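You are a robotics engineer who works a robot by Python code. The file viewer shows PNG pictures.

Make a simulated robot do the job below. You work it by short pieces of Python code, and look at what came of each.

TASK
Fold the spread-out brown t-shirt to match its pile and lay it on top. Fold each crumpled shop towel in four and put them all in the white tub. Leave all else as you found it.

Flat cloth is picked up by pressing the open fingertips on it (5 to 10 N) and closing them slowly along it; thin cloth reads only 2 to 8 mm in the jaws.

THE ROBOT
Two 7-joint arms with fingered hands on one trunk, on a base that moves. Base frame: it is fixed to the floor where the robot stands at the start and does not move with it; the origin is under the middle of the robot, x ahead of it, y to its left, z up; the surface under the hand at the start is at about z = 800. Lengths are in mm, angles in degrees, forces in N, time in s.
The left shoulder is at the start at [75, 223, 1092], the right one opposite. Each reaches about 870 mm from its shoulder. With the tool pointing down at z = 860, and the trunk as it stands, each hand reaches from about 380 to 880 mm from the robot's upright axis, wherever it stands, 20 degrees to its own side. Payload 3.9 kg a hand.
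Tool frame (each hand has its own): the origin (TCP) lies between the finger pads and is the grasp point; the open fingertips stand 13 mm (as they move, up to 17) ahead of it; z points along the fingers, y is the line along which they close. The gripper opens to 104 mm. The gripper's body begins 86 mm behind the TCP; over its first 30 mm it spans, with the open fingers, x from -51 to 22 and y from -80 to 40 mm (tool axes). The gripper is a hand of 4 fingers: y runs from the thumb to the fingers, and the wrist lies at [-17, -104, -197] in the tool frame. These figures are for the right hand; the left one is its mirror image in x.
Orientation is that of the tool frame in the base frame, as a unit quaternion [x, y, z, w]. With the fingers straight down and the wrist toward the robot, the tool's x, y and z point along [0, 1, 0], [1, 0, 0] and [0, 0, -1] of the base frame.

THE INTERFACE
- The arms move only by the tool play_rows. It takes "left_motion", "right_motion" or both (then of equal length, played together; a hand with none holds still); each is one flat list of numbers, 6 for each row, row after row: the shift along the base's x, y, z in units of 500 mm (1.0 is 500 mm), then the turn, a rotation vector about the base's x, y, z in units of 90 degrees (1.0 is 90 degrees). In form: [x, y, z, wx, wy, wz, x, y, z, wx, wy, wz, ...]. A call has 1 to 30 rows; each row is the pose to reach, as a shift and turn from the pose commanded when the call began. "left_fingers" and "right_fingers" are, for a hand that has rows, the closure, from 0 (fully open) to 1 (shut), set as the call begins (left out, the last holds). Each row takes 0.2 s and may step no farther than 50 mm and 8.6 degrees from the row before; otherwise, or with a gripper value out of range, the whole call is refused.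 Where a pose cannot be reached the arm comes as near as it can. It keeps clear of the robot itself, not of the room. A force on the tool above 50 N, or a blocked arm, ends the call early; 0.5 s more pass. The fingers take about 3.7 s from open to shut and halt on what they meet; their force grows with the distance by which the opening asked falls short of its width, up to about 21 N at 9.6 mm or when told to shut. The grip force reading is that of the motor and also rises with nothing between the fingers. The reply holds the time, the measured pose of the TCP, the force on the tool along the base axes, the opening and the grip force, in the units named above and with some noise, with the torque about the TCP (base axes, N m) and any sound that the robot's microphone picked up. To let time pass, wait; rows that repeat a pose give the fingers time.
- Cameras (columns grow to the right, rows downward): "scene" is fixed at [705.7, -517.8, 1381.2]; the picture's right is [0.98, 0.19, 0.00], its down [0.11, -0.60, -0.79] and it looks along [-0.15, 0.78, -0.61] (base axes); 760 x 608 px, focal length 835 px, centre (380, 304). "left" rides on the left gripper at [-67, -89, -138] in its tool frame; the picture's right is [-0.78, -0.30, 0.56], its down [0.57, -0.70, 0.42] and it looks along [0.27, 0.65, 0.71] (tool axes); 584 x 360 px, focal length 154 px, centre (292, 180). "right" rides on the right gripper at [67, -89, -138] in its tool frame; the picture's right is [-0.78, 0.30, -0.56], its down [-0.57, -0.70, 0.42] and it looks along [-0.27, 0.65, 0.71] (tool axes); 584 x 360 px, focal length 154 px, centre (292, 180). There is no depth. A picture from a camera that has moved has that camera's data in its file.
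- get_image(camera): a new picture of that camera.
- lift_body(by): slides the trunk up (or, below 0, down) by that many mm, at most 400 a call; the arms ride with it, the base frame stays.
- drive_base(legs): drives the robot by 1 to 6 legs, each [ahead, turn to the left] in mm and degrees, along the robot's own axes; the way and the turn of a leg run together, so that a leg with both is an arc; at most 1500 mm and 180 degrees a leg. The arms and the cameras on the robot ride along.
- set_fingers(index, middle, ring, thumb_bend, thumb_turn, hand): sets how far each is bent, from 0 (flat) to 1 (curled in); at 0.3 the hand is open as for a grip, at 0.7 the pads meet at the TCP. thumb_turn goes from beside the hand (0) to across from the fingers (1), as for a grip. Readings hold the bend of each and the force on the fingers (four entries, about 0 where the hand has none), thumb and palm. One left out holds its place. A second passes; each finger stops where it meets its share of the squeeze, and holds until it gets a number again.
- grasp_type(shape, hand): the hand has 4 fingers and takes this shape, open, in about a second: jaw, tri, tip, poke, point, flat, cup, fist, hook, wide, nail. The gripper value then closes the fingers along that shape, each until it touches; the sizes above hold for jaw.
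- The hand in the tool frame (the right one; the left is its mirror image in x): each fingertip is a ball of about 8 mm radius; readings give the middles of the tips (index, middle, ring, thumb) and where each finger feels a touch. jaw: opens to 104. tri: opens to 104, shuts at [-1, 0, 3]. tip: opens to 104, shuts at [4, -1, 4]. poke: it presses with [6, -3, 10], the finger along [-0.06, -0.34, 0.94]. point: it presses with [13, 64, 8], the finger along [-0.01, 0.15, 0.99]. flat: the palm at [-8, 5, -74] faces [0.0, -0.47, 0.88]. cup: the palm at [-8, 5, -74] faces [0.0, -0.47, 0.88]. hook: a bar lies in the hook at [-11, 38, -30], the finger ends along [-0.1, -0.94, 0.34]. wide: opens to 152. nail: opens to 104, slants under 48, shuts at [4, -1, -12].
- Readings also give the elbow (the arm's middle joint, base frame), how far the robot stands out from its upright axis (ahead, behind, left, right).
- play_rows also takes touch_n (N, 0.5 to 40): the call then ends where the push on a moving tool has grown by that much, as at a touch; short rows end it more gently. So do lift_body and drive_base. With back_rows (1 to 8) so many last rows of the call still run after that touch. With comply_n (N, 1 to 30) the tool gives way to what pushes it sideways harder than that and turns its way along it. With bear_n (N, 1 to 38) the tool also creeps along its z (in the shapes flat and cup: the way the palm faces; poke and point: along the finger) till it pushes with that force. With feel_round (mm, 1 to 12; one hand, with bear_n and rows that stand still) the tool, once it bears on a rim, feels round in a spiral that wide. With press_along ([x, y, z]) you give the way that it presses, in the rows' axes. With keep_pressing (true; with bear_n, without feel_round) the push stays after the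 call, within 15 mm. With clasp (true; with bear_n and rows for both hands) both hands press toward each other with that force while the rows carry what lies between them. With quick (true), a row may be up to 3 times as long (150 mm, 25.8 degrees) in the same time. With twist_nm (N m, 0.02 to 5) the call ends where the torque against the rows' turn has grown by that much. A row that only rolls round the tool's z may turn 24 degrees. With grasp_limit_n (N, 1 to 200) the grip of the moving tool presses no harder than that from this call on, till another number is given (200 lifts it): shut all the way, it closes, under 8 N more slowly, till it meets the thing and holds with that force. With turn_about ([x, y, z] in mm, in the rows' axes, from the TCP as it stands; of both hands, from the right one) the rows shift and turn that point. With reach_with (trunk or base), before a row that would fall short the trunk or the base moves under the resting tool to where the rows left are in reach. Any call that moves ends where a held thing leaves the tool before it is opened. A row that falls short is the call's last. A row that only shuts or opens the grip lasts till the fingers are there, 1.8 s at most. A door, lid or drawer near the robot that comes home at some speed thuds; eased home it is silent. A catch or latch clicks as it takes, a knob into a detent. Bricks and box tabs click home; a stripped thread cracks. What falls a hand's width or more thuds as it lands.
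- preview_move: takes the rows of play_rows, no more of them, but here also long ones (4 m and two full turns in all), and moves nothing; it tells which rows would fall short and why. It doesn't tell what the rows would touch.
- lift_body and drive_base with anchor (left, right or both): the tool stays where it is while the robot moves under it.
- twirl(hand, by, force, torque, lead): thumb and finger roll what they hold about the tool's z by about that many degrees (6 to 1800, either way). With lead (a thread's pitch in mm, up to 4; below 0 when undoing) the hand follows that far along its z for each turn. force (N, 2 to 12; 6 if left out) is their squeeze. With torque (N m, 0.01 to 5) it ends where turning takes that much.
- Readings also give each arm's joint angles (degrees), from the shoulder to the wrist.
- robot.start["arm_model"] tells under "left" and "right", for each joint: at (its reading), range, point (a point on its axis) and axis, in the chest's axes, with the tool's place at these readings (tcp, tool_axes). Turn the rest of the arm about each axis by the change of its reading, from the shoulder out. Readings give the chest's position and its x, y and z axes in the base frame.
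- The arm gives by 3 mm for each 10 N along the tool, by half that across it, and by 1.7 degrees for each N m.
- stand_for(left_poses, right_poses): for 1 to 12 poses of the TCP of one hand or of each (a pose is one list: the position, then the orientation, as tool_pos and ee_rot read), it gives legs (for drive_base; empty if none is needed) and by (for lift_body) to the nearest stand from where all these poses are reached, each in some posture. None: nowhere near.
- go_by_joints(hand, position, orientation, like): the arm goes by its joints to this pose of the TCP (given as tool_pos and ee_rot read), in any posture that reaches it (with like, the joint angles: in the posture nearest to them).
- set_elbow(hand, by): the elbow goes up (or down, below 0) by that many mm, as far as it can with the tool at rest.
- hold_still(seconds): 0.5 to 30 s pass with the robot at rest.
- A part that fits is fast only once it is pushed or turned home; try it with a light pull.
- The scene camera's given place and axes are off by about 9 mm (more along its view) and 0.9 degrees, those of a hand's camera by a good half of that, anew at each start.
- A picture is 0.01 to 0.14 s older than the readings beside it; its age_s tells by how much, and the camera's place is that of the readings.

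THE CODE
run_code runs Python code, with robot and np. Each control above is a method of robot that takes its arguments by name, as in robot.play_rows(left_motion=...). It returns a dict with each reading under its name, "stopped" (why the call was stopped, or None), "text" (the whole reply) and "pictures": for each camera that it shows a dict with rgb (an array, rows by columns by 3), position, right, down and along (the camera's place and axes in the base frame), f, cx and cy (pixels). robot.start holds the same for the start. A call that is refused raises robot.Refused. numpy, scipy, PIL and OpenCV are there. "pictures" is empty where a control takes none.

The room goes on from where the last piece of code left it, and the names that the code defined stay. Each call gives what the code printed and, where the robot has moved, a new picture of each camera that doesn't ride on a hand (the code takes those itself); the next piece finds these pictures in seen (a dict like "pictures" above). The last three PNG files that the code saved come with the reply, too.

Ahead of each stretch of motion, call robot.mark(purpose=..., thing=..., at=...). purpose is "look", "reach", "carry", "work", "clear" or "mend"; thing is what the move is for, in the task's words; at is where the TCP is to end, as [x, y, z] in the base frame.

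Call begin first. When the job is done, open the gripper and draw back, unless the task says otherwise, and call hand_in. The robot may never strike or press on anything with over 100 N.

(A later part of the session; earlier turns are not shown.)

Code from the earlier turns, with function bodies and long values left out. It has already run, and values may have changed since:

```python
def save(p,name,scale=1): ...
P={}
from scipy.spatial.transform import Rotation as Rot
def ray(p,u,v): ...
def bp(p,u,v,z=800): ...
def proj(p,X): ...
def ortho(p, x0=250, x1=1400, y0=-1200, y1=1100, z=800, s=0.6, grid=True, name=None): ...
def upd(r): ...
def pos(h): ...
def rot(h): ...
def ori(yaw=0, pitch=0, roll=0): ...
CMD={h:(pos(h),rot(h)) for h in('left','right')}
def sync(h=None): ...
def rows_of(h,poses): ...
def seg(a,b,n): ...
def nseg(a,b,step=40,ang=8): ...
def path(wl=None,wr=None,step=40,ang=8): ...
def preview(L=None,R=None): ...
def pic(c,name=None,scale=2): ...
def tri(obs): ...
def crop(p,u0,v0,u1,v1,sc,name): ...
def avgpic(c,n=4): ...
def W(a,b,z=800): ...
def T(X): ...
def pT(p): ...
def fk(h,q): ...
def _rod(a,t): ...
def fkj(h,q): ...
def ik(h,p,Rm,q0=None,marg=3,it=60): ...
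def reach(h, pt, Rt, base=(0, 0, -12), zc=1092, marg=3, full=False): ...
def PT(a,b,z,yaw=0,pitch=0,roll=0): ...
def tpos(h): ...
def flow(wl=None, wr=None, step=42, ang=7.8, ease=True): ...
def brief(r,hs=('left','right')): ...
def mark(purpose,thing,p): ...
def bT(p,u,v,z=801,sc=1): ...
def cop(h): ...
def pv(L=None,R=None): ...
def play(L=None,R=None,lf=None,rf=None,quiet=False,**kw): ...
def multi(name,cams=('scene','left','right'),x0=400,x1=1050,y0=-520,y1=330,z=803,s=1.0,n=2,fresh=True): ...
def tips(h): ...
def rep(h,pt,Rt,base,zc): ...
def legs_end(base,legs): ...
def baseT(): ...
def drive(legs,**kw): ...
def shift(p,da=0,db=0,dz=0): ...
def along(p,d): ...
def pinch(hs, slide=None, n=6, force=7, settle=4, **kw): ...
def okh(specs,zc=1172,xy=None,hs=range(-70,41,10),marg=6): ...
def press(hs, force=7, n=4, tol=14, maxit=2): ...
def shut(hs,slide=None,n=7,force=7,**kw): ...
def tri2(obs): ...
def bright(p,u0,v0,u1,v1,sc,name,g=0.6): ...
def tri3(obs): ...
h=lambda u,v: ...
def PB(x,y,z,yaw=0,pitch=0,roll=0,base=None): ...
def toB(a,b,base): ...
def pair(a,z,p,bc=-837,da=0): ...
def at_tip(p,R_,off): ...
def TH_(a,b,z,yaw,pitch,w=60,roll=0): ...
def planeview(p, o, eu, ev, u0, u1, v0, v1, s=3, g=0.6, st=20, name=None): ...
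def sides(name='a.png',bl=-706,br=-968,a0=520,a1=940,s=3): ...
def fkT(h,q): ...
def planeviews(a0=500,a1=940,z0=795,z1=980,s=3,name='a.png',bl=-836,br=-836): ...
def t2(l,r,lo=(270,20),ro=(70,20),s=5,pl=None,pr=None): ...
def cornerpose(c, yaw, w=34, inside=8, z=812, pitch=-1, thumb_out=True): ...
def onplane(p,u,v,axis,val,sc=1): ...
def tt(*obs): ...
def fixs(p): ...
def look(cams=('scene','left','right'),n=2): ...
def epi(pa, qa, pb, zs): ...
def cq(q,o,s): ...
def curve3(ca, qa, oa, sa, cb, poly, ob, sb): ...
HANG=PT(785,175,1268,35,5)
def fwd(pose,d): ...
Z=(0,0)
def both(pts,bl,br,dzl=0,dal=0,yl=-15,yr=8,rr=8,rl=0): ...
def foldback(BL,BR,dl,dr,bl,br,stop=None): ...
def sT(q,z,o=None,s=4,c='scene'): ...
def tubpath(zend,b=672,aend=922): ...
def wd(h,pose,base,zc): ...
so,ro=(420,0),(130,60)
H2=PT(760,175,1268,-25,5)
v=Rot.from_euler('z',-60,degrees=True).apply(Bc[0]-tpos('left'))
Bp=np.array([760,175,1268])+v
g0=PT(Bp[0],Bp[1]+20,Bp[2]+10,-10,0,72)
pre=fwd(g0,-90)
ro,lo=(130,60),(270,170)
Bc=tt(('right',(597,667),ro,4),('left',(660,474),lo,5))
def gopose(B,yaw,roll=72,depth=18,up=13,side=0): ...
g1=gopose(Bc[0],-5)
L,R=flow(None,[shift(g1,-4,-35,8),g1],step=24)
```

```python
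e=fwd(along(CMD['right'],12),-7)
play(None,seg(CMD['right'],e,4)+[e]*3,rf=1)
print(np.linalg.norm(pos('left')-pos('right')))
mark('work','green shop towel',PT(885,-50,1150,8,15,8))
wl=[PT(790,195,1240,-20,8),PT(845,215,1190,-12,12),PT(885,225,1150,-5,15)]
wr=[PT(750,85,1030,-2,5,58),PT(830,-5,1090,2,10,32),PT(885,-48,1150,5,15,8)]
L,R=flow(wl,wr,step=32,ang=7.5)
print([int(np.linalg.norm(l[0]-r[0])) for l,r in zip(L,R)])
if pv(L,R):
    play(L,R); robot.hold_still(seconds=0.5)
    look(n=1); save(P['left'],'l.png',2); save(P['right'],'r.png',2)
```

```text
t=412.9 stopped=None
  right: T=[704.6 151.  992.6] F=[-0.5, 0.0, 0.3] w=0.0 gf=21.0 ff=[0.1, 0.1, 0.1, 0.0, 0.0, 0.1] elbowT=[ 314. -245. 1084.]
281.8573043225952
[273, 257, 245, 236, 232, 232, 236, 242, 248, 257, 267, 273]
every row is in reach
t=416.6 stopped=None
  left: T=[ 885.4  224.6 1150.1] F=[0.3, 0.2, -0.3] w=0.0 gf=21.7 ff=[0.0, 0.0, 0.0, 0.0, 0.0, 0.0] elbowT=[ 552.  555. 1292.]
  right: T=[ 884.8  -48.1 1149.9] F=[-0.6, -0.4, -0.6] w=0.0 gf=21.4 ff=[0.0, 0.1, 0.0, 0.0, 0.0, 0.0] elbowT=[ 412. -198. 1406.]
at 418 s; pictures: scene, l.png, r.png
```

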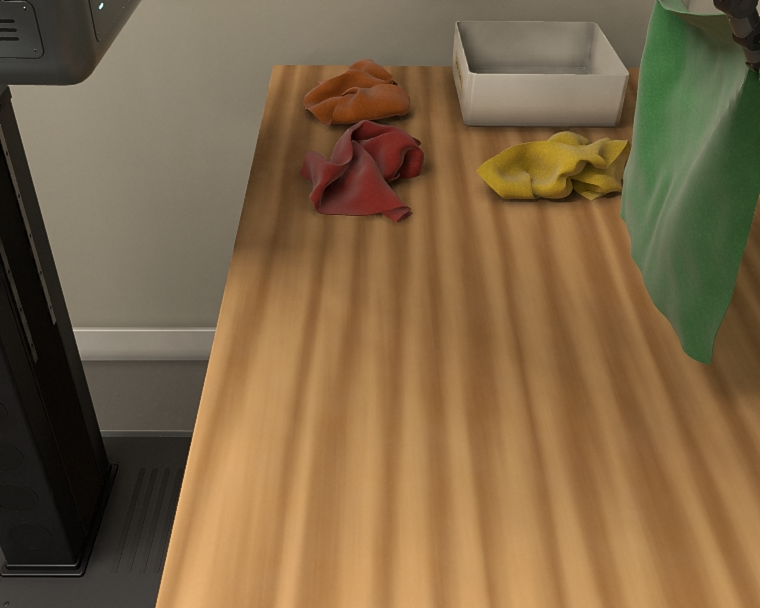

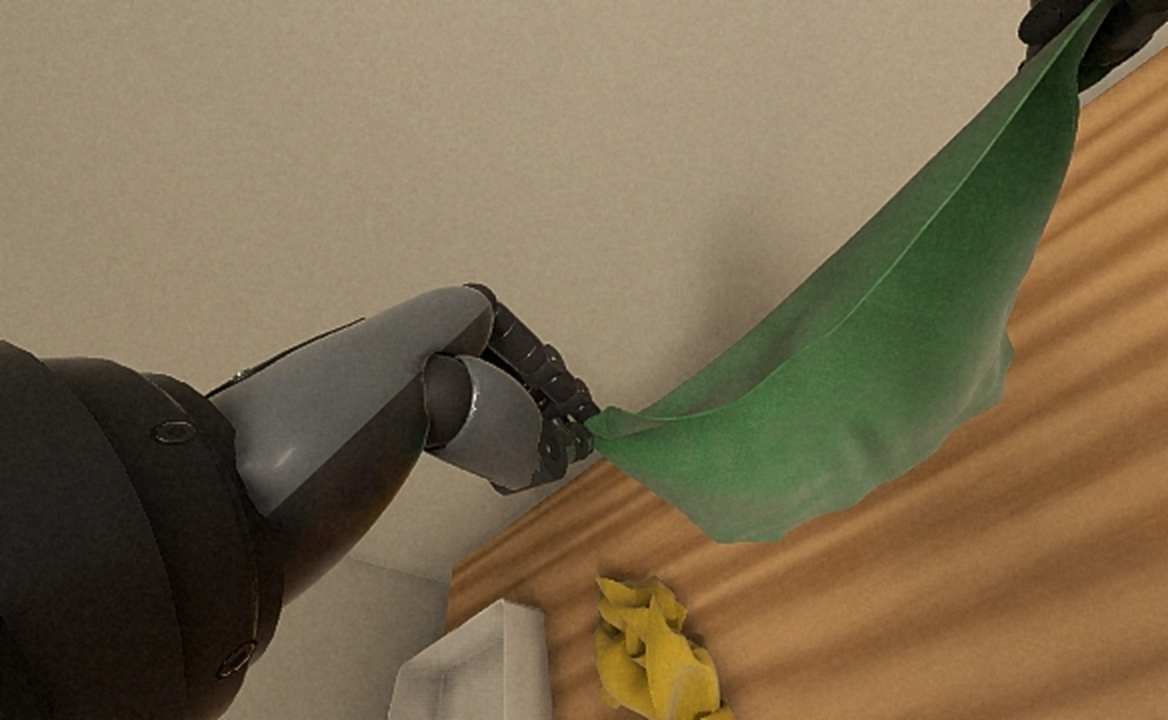

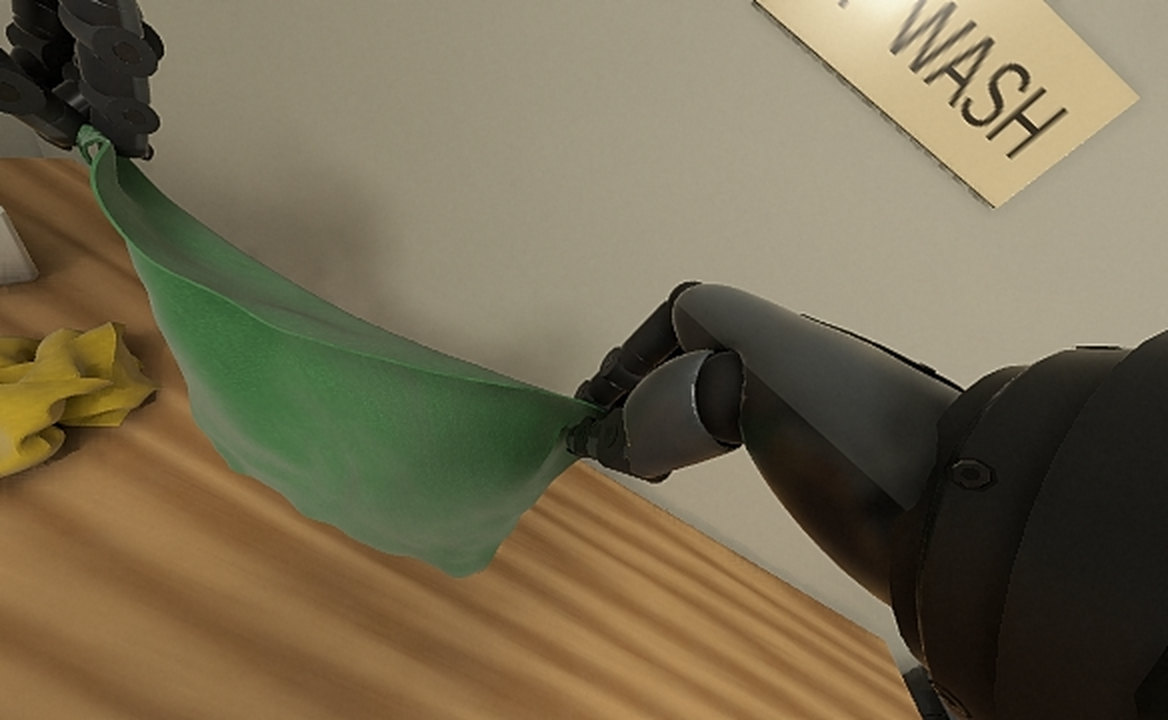

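```python
def lay1(bl,br,dzl=0,dzr=0,a0=905):
    pts=[(a0,1125,14),(a0-25,1104,13),(a0-65,1082,12),(a0-130,1036,10),(a0-205,970,8),(a0-255,927,5)]
    return flow([PT(a,bl,z+dzl,-3,p) for a,z,p in pts],[PT(a,br,z+dzr,3,p,8) for a,z,p in pts],step=26)
print('BR',tt(('scene',(709,363),Z,1),('right',(480,572),Z,2)),'BL',tt(('scene',(622,217),Z,1),('left',(720,541),Z,2)))
bl,br=230,-56
mark('work','green shop towel first fold',PT(650,br,927,3,5,8))
L,R=lay1(bl,br)
if pv(L,R):
    play(L,R)
    look(n=2); multi('a.png',x0=640,x1=950,y0=-130,y1=300,z=802,s=1.4,fresh=False); save(P['left'],'l.png',2)
```

```text
BR (array([896., -77., 860.]), [[-0.7, 0.1], [0.2, -0.3]]) BL (array([916., 255., 816.]), [[9.4, -2.1], [2.7, 5.3]])
every row is in reach
t=421.5 stopped=None
  left: T=[649.7 230.1 927.3] F=[0.3, -0.1, -0.5] w=0.0 gf=20.6 ff=[0.0, 0.0, 0.0, 0.1, 0.0, 0.0] elbowT=[ 534.  594. 1196.]
  right: T=[649.4 -56.1 927.3] F=[-0.8, 0.0, 0.0] w=0.0 gf=21.1 ff=[0.0, 0.1, 0.1, 0.0, 0.0, 0.2] elbowT=[ 297. -273. 1307.]
at 422 s; pictures: scene, a.png, l.png
```

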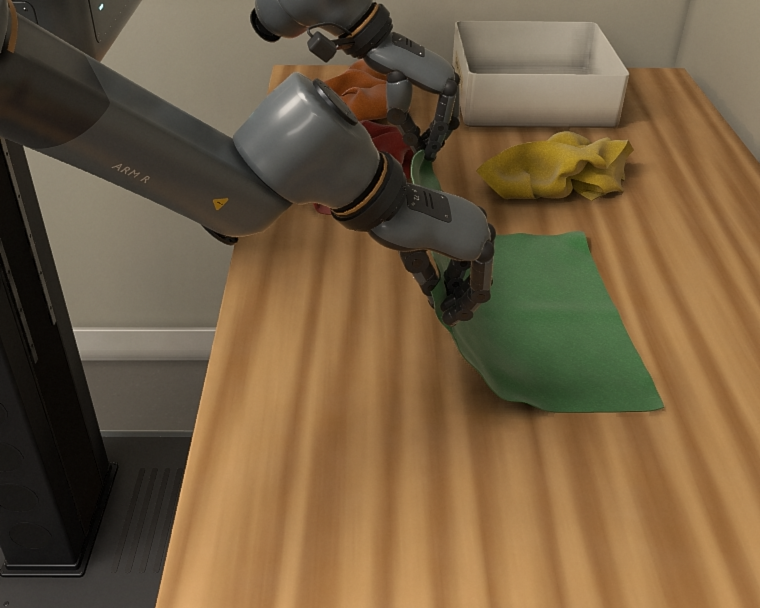

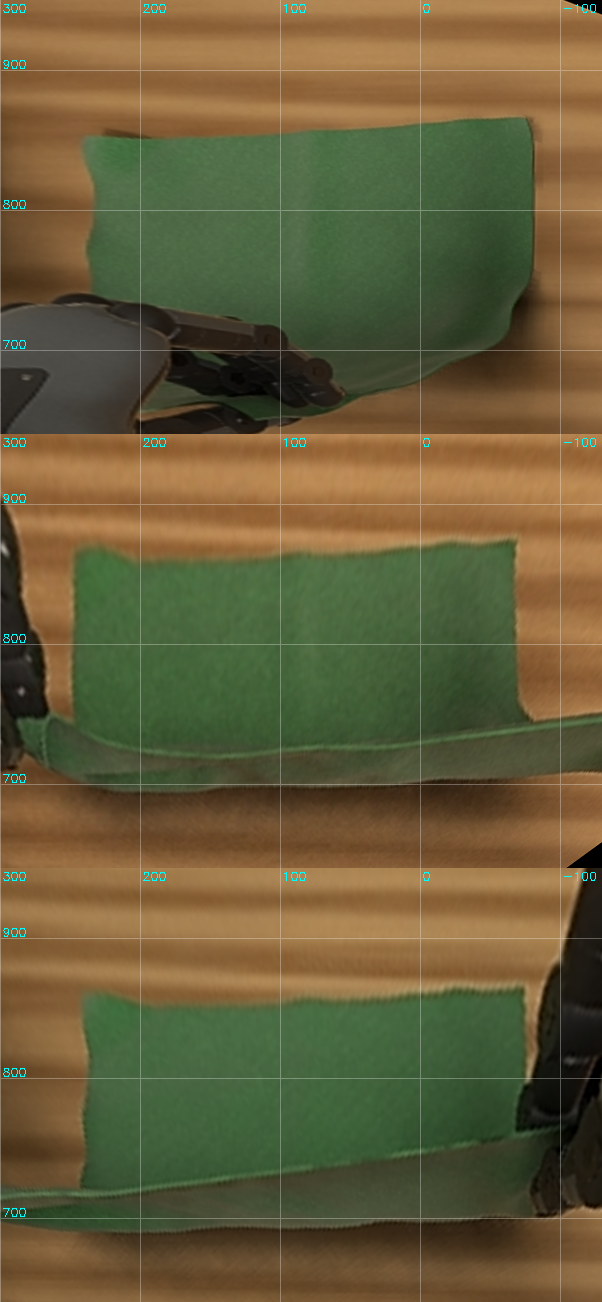

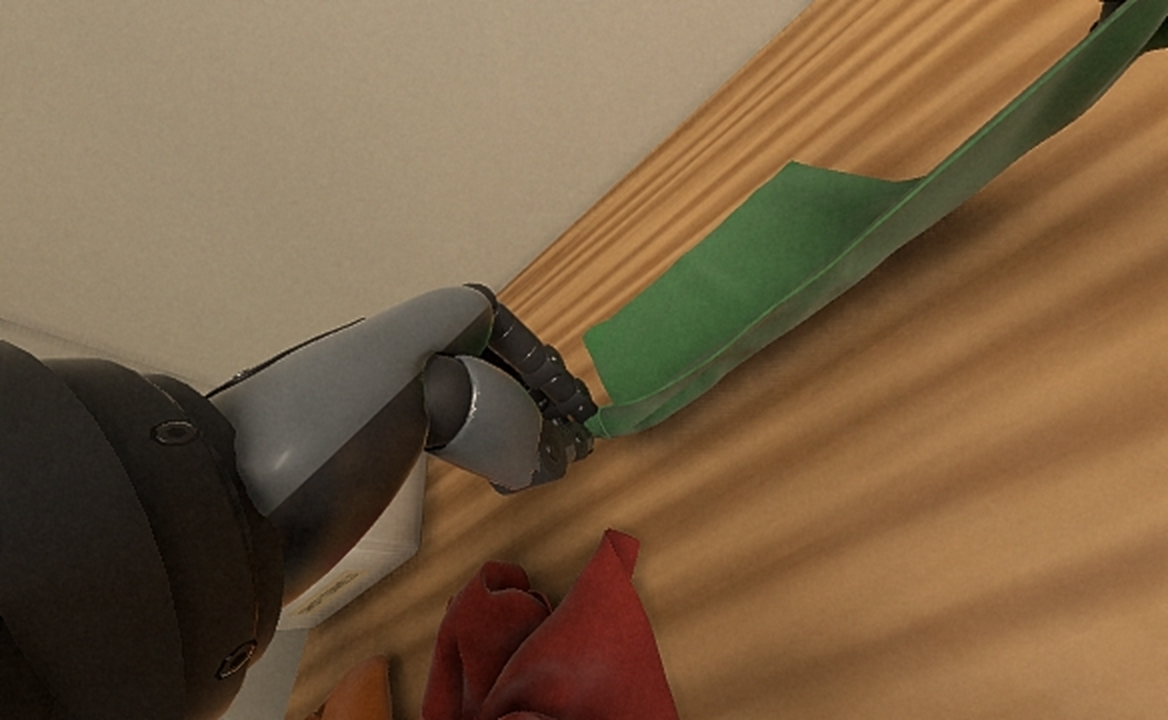

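```python
def foldaway(al,ar,bl,br):
    pts=[(-150,948,3),(-90,922,-4),(-42,880,-12),(-12,846,-20)]
    return flow([PT(al+x,bl,z-(6 if i<2 else 0),-3+2*i,p) for i,(x,z,p) in enumerate(pts)],[PT(ar+x,br,z,3-2*i,p,8-2*i) for i,(x,z,p) in enumerate(pts)],step=28)
mark('work','green shop towel first fold',PT(840,br,822,-3,-22))
L,R=foldaway(815,840,228,-58)
if pv(L,R):
    play(L,R)
    look(n=2); bright(P['scene'],440,180,740,460,4,'a.png'); bright(P['left'],230,0,584,360,3,'l.png'); bright(P['right'],0,0,380,360,3,'r.png')
```

```text
every row is in reach
t=424.2 stopped=None
  left: T=[802.8 228.1 846.3] F=[0.2, 0.0, -0.1] w=0.0 gf=21.1 ff=[0.1, 0.0, 0.0, 0.1, 0.0, 0.0] elbowT=[ 564.  508. 1172.]
  right: T=[827.7 -58.  846.2] F=[-0.3, -0.4, -0.5] w=0.0 gf=21.2 ff=[0.0, 0.0, 0.1, 0.0, 0.0, 0.0] elbowT=[ 519. -158. 1270.]
at 424 s; pictures: scene, a.png, l.png, r.png
```

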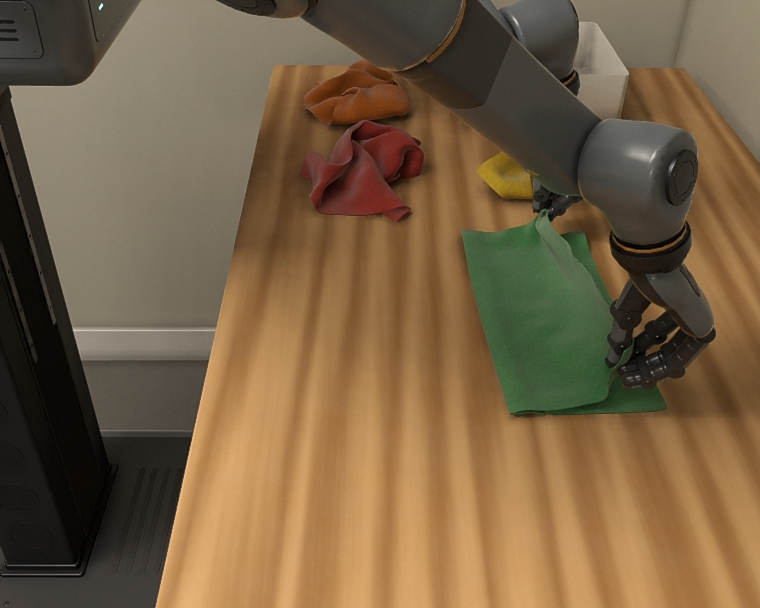

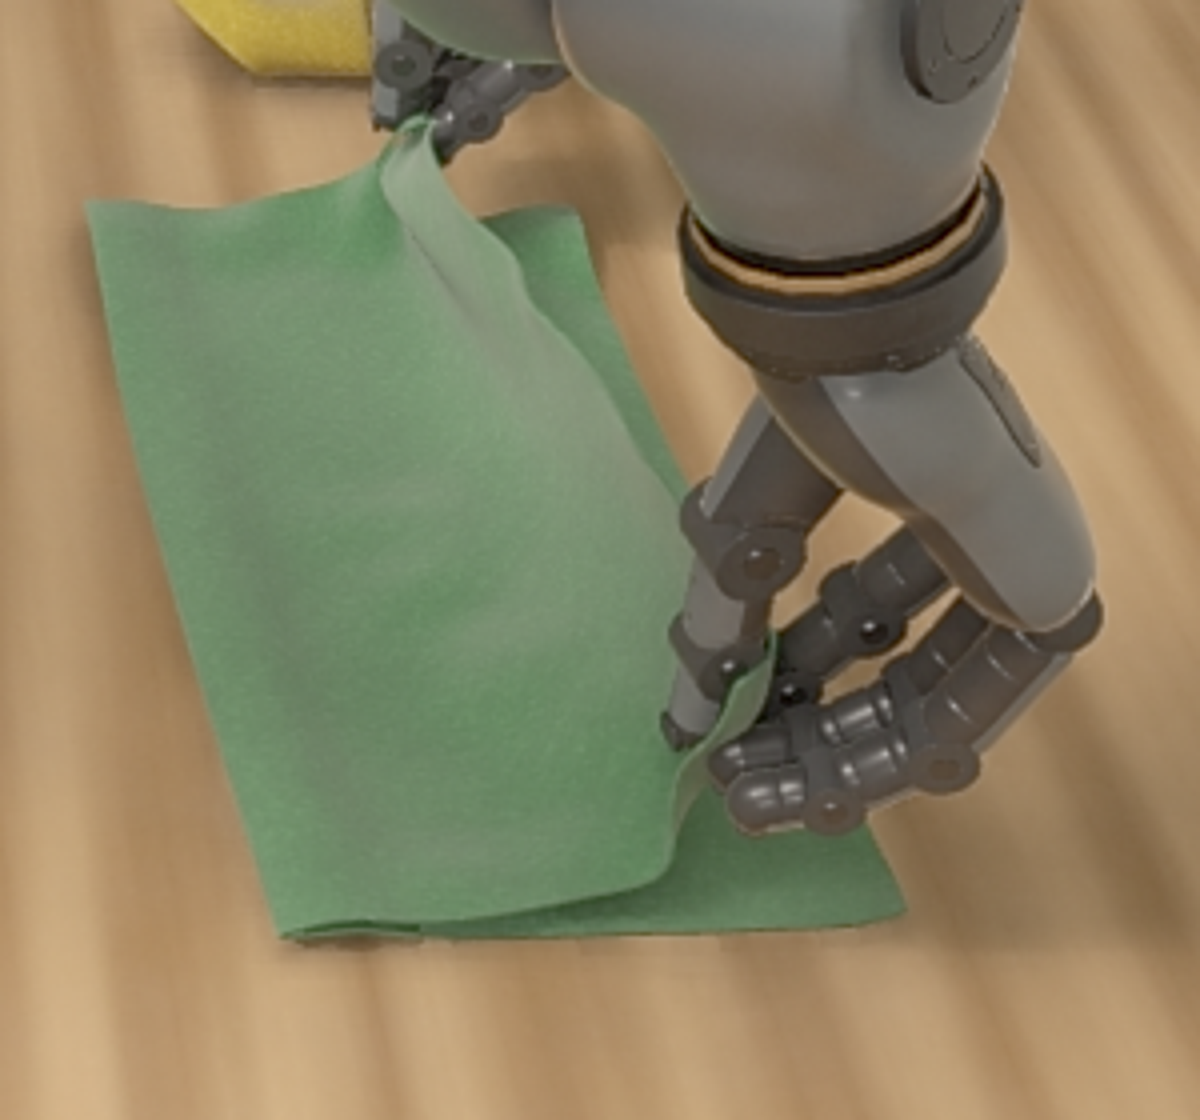

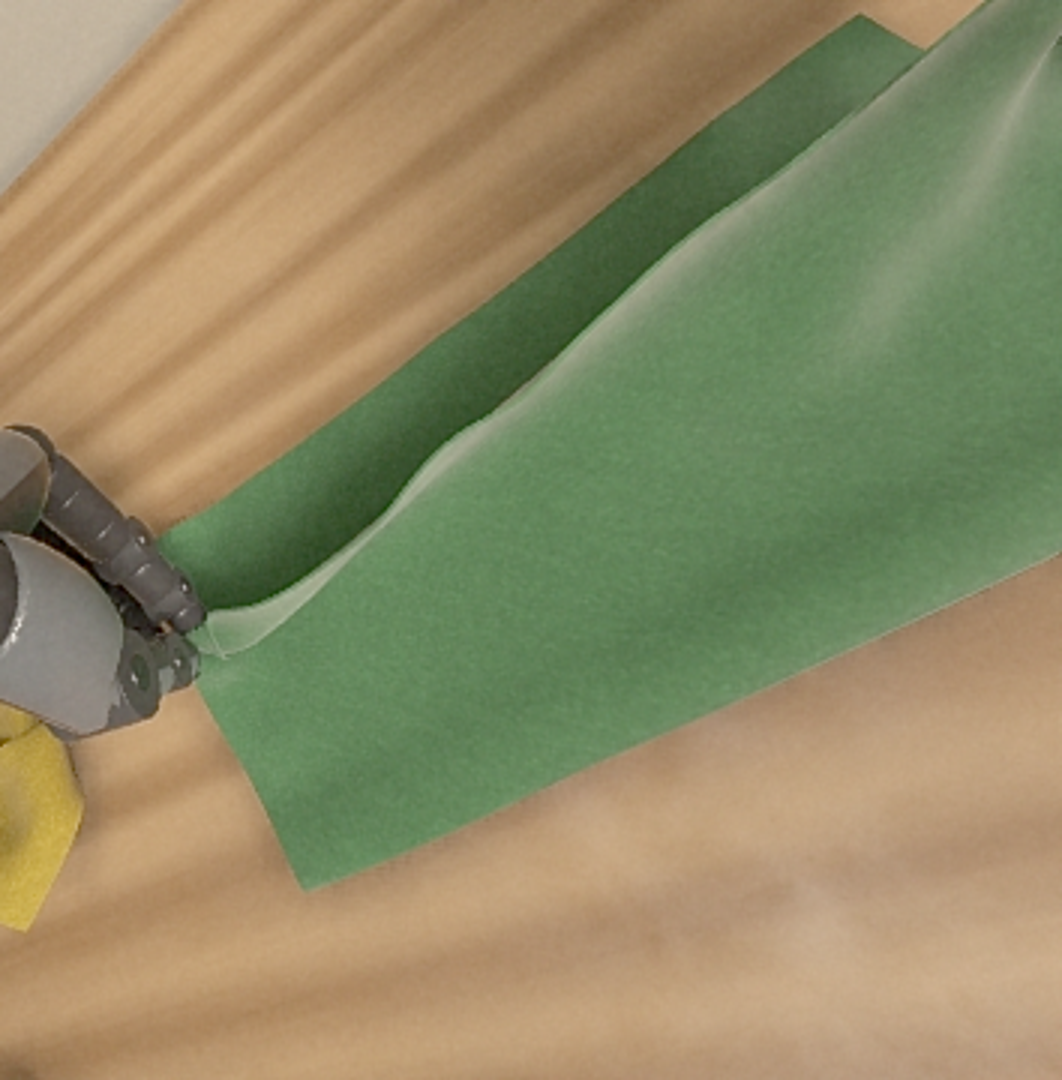

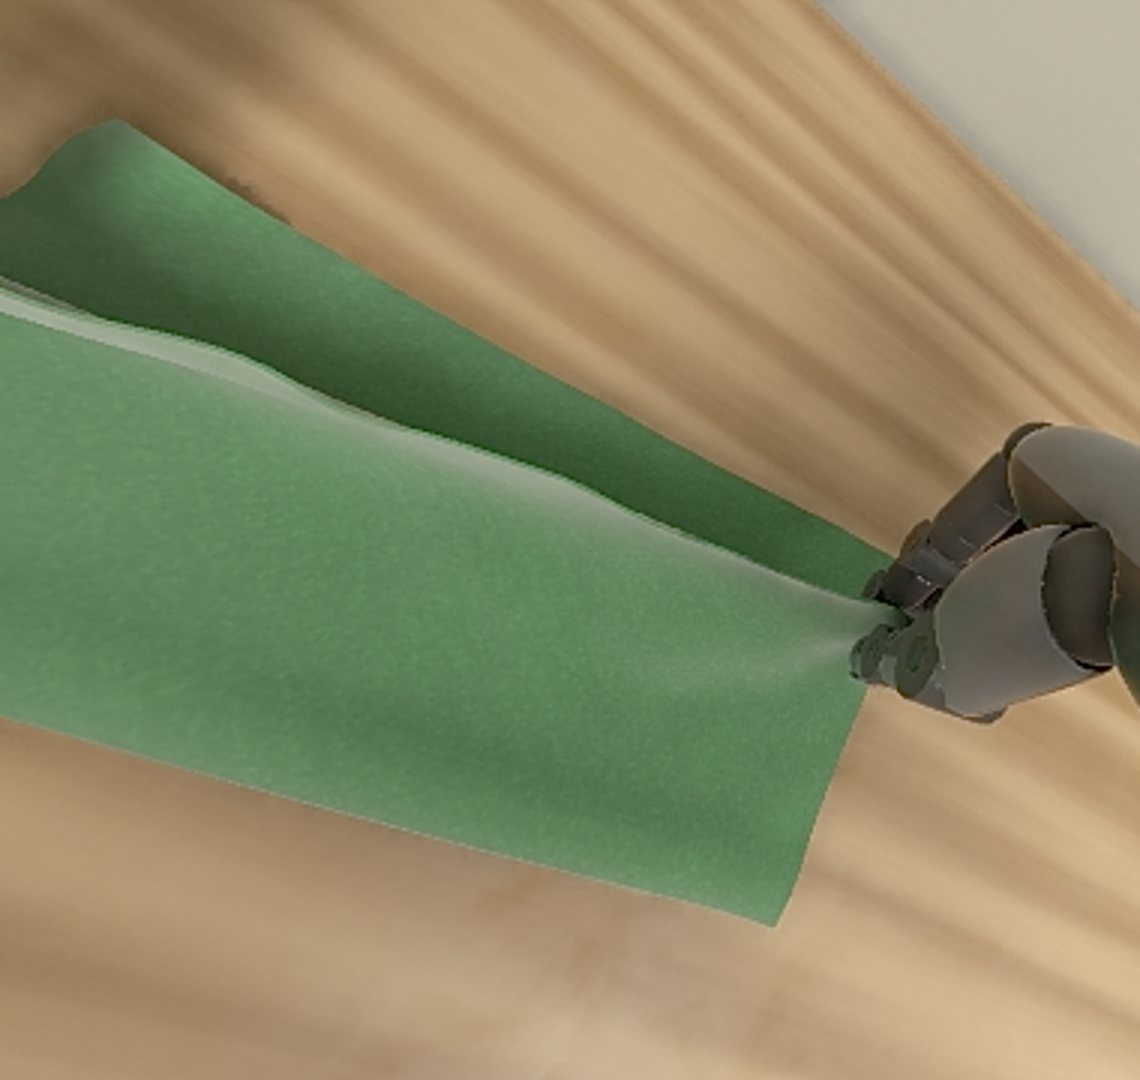

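```python
so=(440,180)
print('fold L',sT((88,203),808),'far L',sT((580,208),804),' fold R',sT((280,936),806),'far R',sT((906,910),802))
print('left cam fold',sT((305,890),808,(230,0),3,'left'),'far R',sT((860,14),802,(230,0),3,'left'))
print('right cam fold',sT((776,926),806,(0,0),3,'right'),'far L',sT((118,120),804,(0,0),3,'right'))
```

```text
fold L [697. 236. 808.] far L [853. 236. 804.]  fold R [713. -86. 806.] far R [868. -76. 802.]
left cam fold [700. 244. 808.] far R [875. -70. 802.]
right cam fold [718. -85. 806.] far L [855. 236. 804.]
at 424 s; pictures: none, as the robot has not moved
```

```python
def land(al,ar,bl,br,sweep=34):
    l0,r0=PT(al,bl,825,3,-20),PT(ar,br,825,-3,-22)
    L,R=flow([l0],[r0],step=10)
    l1,r1=shift(l0,sweep,6,3),shift(r0,sweep,-6,3)
    L2=[l0]*3+seg(l0,l1,4)+seg(l1,shift(l1,4,2,35),2); R2=[r0]*3+seg(r0,r1,4)+seg(r1,shift(r1,4,-2,35),2)
    if pv(L+L2,R+R2):
        play(L,R,quiet=True); mark('clear','shop towel',R2[-1]); return play(L2,R2,lf=0.77,rf=0.77)
land(822,842,226,-57)
look(n=2); bright(P['scene'],440,180,740,460,4,'a.png'); bright(P['left'],230,0,584,360,3,'l.png'); bright(P['right'],0,0,380,360,3,'r.png')
```

```text
every row is in reach
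t=428.9 stopped=None
  left: T=[860.1 234.5 863. ] F=[0.0, -0.1, 0.0] w=24.6 gf=0.1 ff=[0.0, 0.0, 0.0, 0.0, 0.0, 0.1] elbowT=[ 570.  472. 1177.]
  right: T=[880.1 -65.  863.5] F=[-0.4, -0.2, -0.4] w=24.5 gf=0.0 ff=[0.1, 0.0, 0.0, 0.0, 0.0, 0.0] elbowT=[ 544. -122. 1244.]
at 429 s; pictures: scene, a.png, l.png, r.png
```

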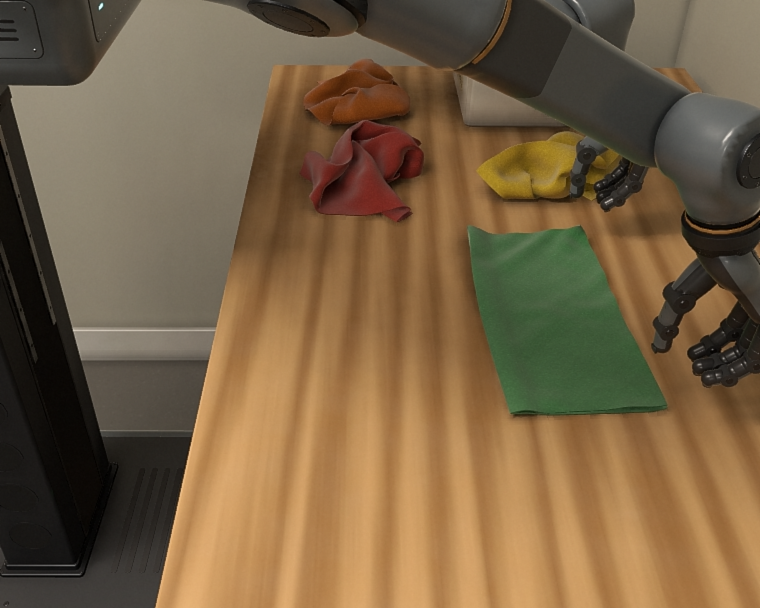

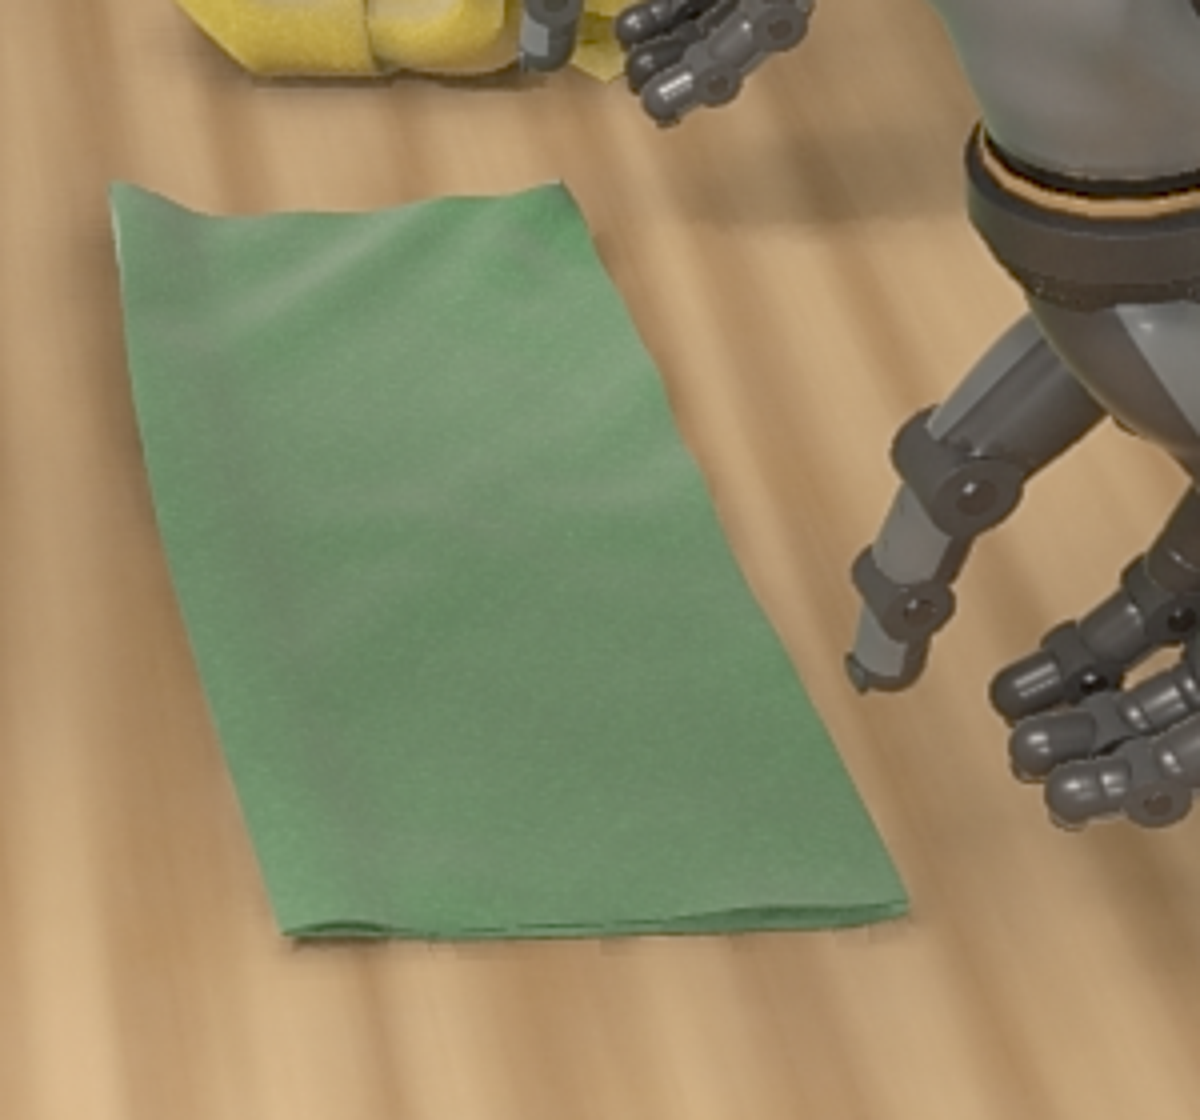

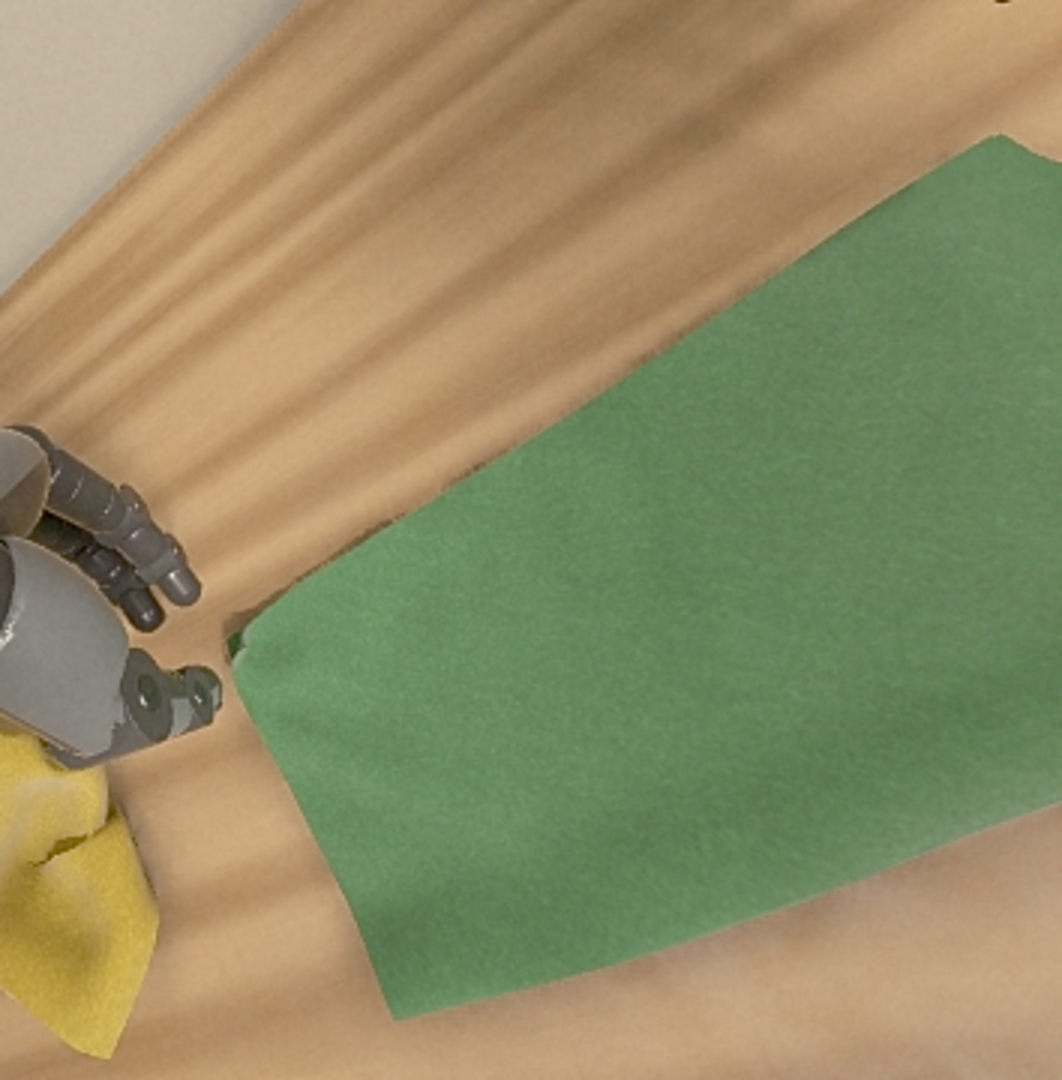

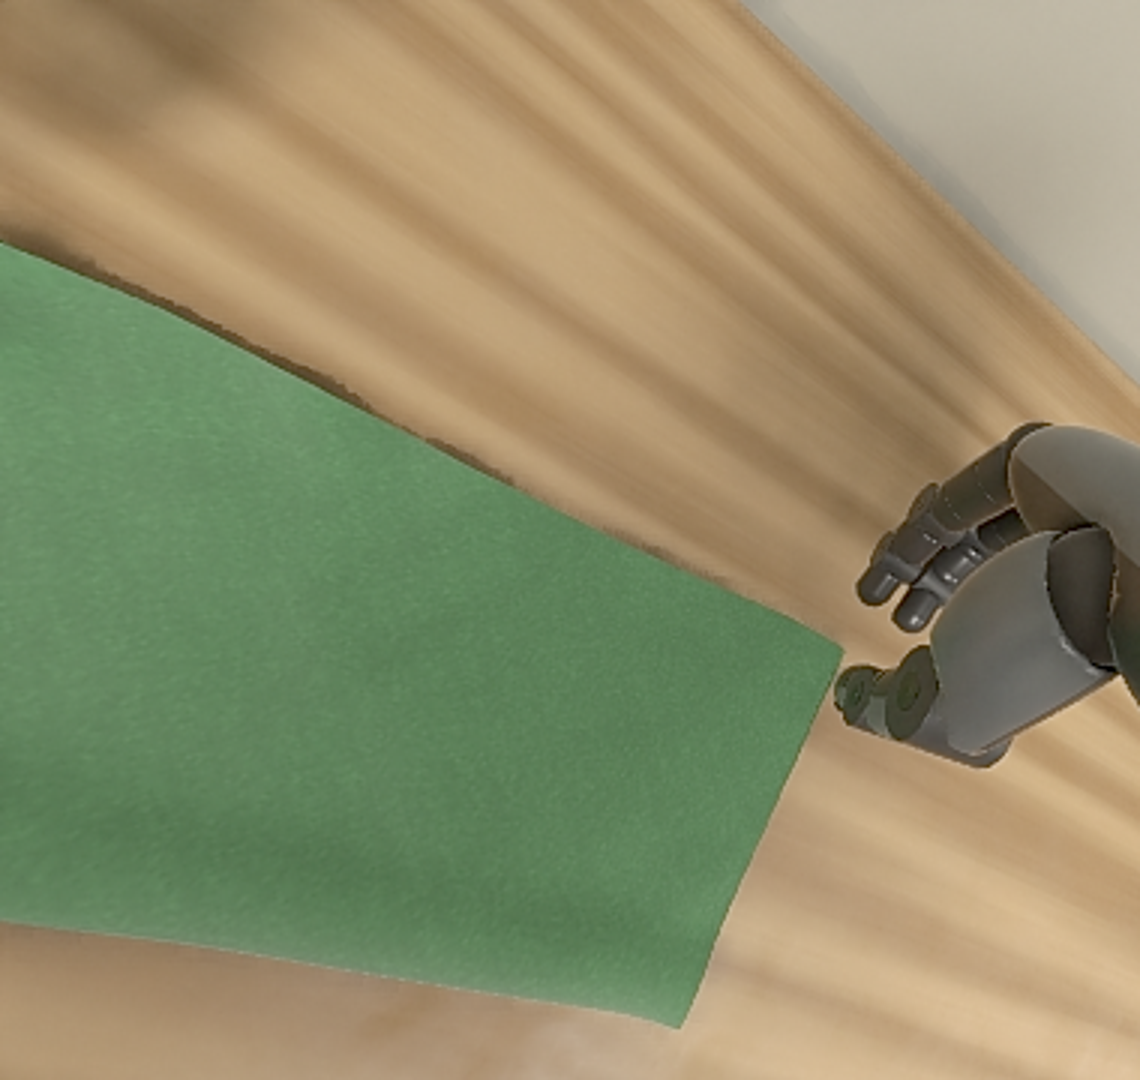

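```python
def press(hs,force=7,n=4,tol=20,maxit=1):
    Q={h:([CMD[h]]*n if h in hs else None) for h in('left','right')}
    r=play(Q['left'],Q['right'],bear_n=force); c={h:cop(h) for h in hs}; print(c)
    for it in range(maxit):
        bad=[h for h in hs if c[h] is None or abs(c[h][1])>tol]
        if not bad: break
        Q={'left':None,'right':None}
        for h in bad:
            p,R_=CMD[h]; d=0 if c[h] is None else np.clip(c[h][1]/28,-1.3,1.3)
            Q[h]=[(p,R_*Rot.from_euler('x',-d,degrees=True))]*3
        r=play(Q['left'],Q['right'],bear_n=force); c.update({h:cop(h) for h in bad}); print(c)
    return c
print([sT(q,803) for q in [(400,205),(620,925)]])
pm=PT(797,78,817,-87.5,1.3)
mark('reach','green shop towel middle',pm)
L,R=flow([PT(830,170,885,-45,-8),shift(pm,0,5,28),pm],[PT(800,-120,930,15,5),PT(690,-190,990,25,25),PT(670,-200,1000,28,28)],step=34)
if pv(L,R):
    play(L,R,lf=0.32,rf=0.66)
    press(['left'],8)
    look(n=2); multi('a.png',('scene','left'),x0=660,x1=920,y0=-140,y1=280,z=803,s=2,fresh=False); print(tips('left'))
```

```text
[array([797., 240., 803.]), array([797., -81., 803.])]
every row is in reach
t=433.2 stopped=None
  left: T=[796.8  78.3 817.4] F=[0.2, 0.1, -0.6] w=73.0 gf=0.1 ff=[0.0, 0.0, 0.0, 0.1, 0.1, 0.0] elbowT=[ 551.  398. 1128.]
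  right: T=[ 669.6 -200.8 1000.3] F=[-1.2, -1.0, 0.8] w=35.0 gf=0.0 ff=[0.0, 0.0, 0.0, 0.0, 0.1, 0.0] elbowT=[ 192. -277. 1251.]
t=434.5 stopped=None
  left: T=[796.7  77.9 810.3] F=[-0.8, 0.6, 8.7] w=67.1 gf=2.0 ff=[0.0, 0.0, 0.0, 0.0, 0.0, 0.1] elbowT=[ 548.  391. 1125.]
{'left': array([  1., -16.])}
[[788.  37. 807.]
 [810.  38. 807.]
 [832.  42. 811.]
 [795. 122. 807.]]
at 435 s; pictures: scene, a.png
```

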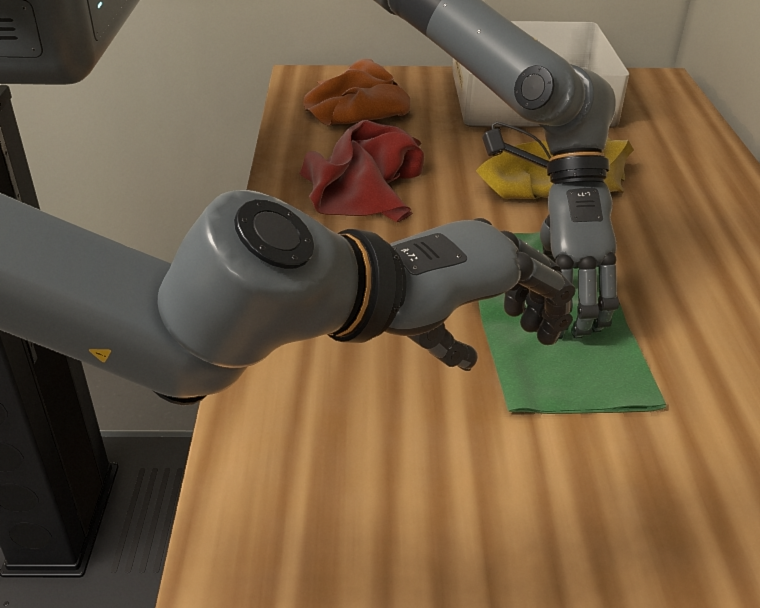

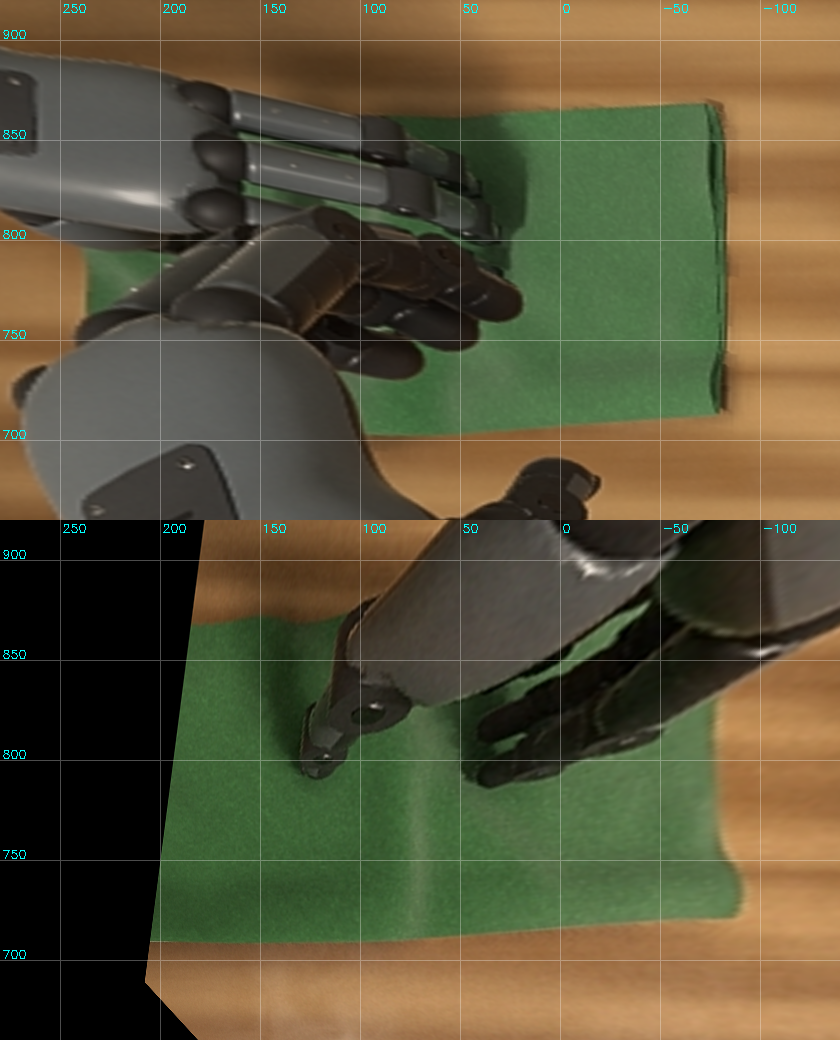

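```python
shut(['left'],n=12,force=7)
mark('work','green shop towel second fold',PT(790,78,975,-87.5,0))
L,R=flow([PT(796,78,860,-87.5,1),PT(790,80,975,-87.5,0)],None,step=26)
if pv(L,None): play(L,None)
look(n=2); bright(P['scene'],460,100,700,380,4,'a.png'); bright(P['right'],100,40,350,240,5,'r.png'); bright(P['left'],230,60,584,360,3,'l.png')
```

```text
t=437.7 stopped=None
  left: T=[797.1  76.3 810.8] F=[0.2, -0.9, 7.0] w=9.2 gf=21.2 ff=[0.0, 0.0, 0.0, 0.0, 0.1, 0.0] elbowT=[ 548.  389. 1124.]
{'left': array([-10.,  21.])}
every row is in reach
t=440.0 stopped=None
  left: T=[789.5  81.4 973.1] F=[0.2, 0.4, -1.2] w=7.3 gf=21.2 ff=[0.0, 0.0, 0.0, 0.1, 0.0, 0.0] elbowT=[ 575.  455. 1199.]
at 441 s; pictures: scene, a.png, r.png, l.png
```

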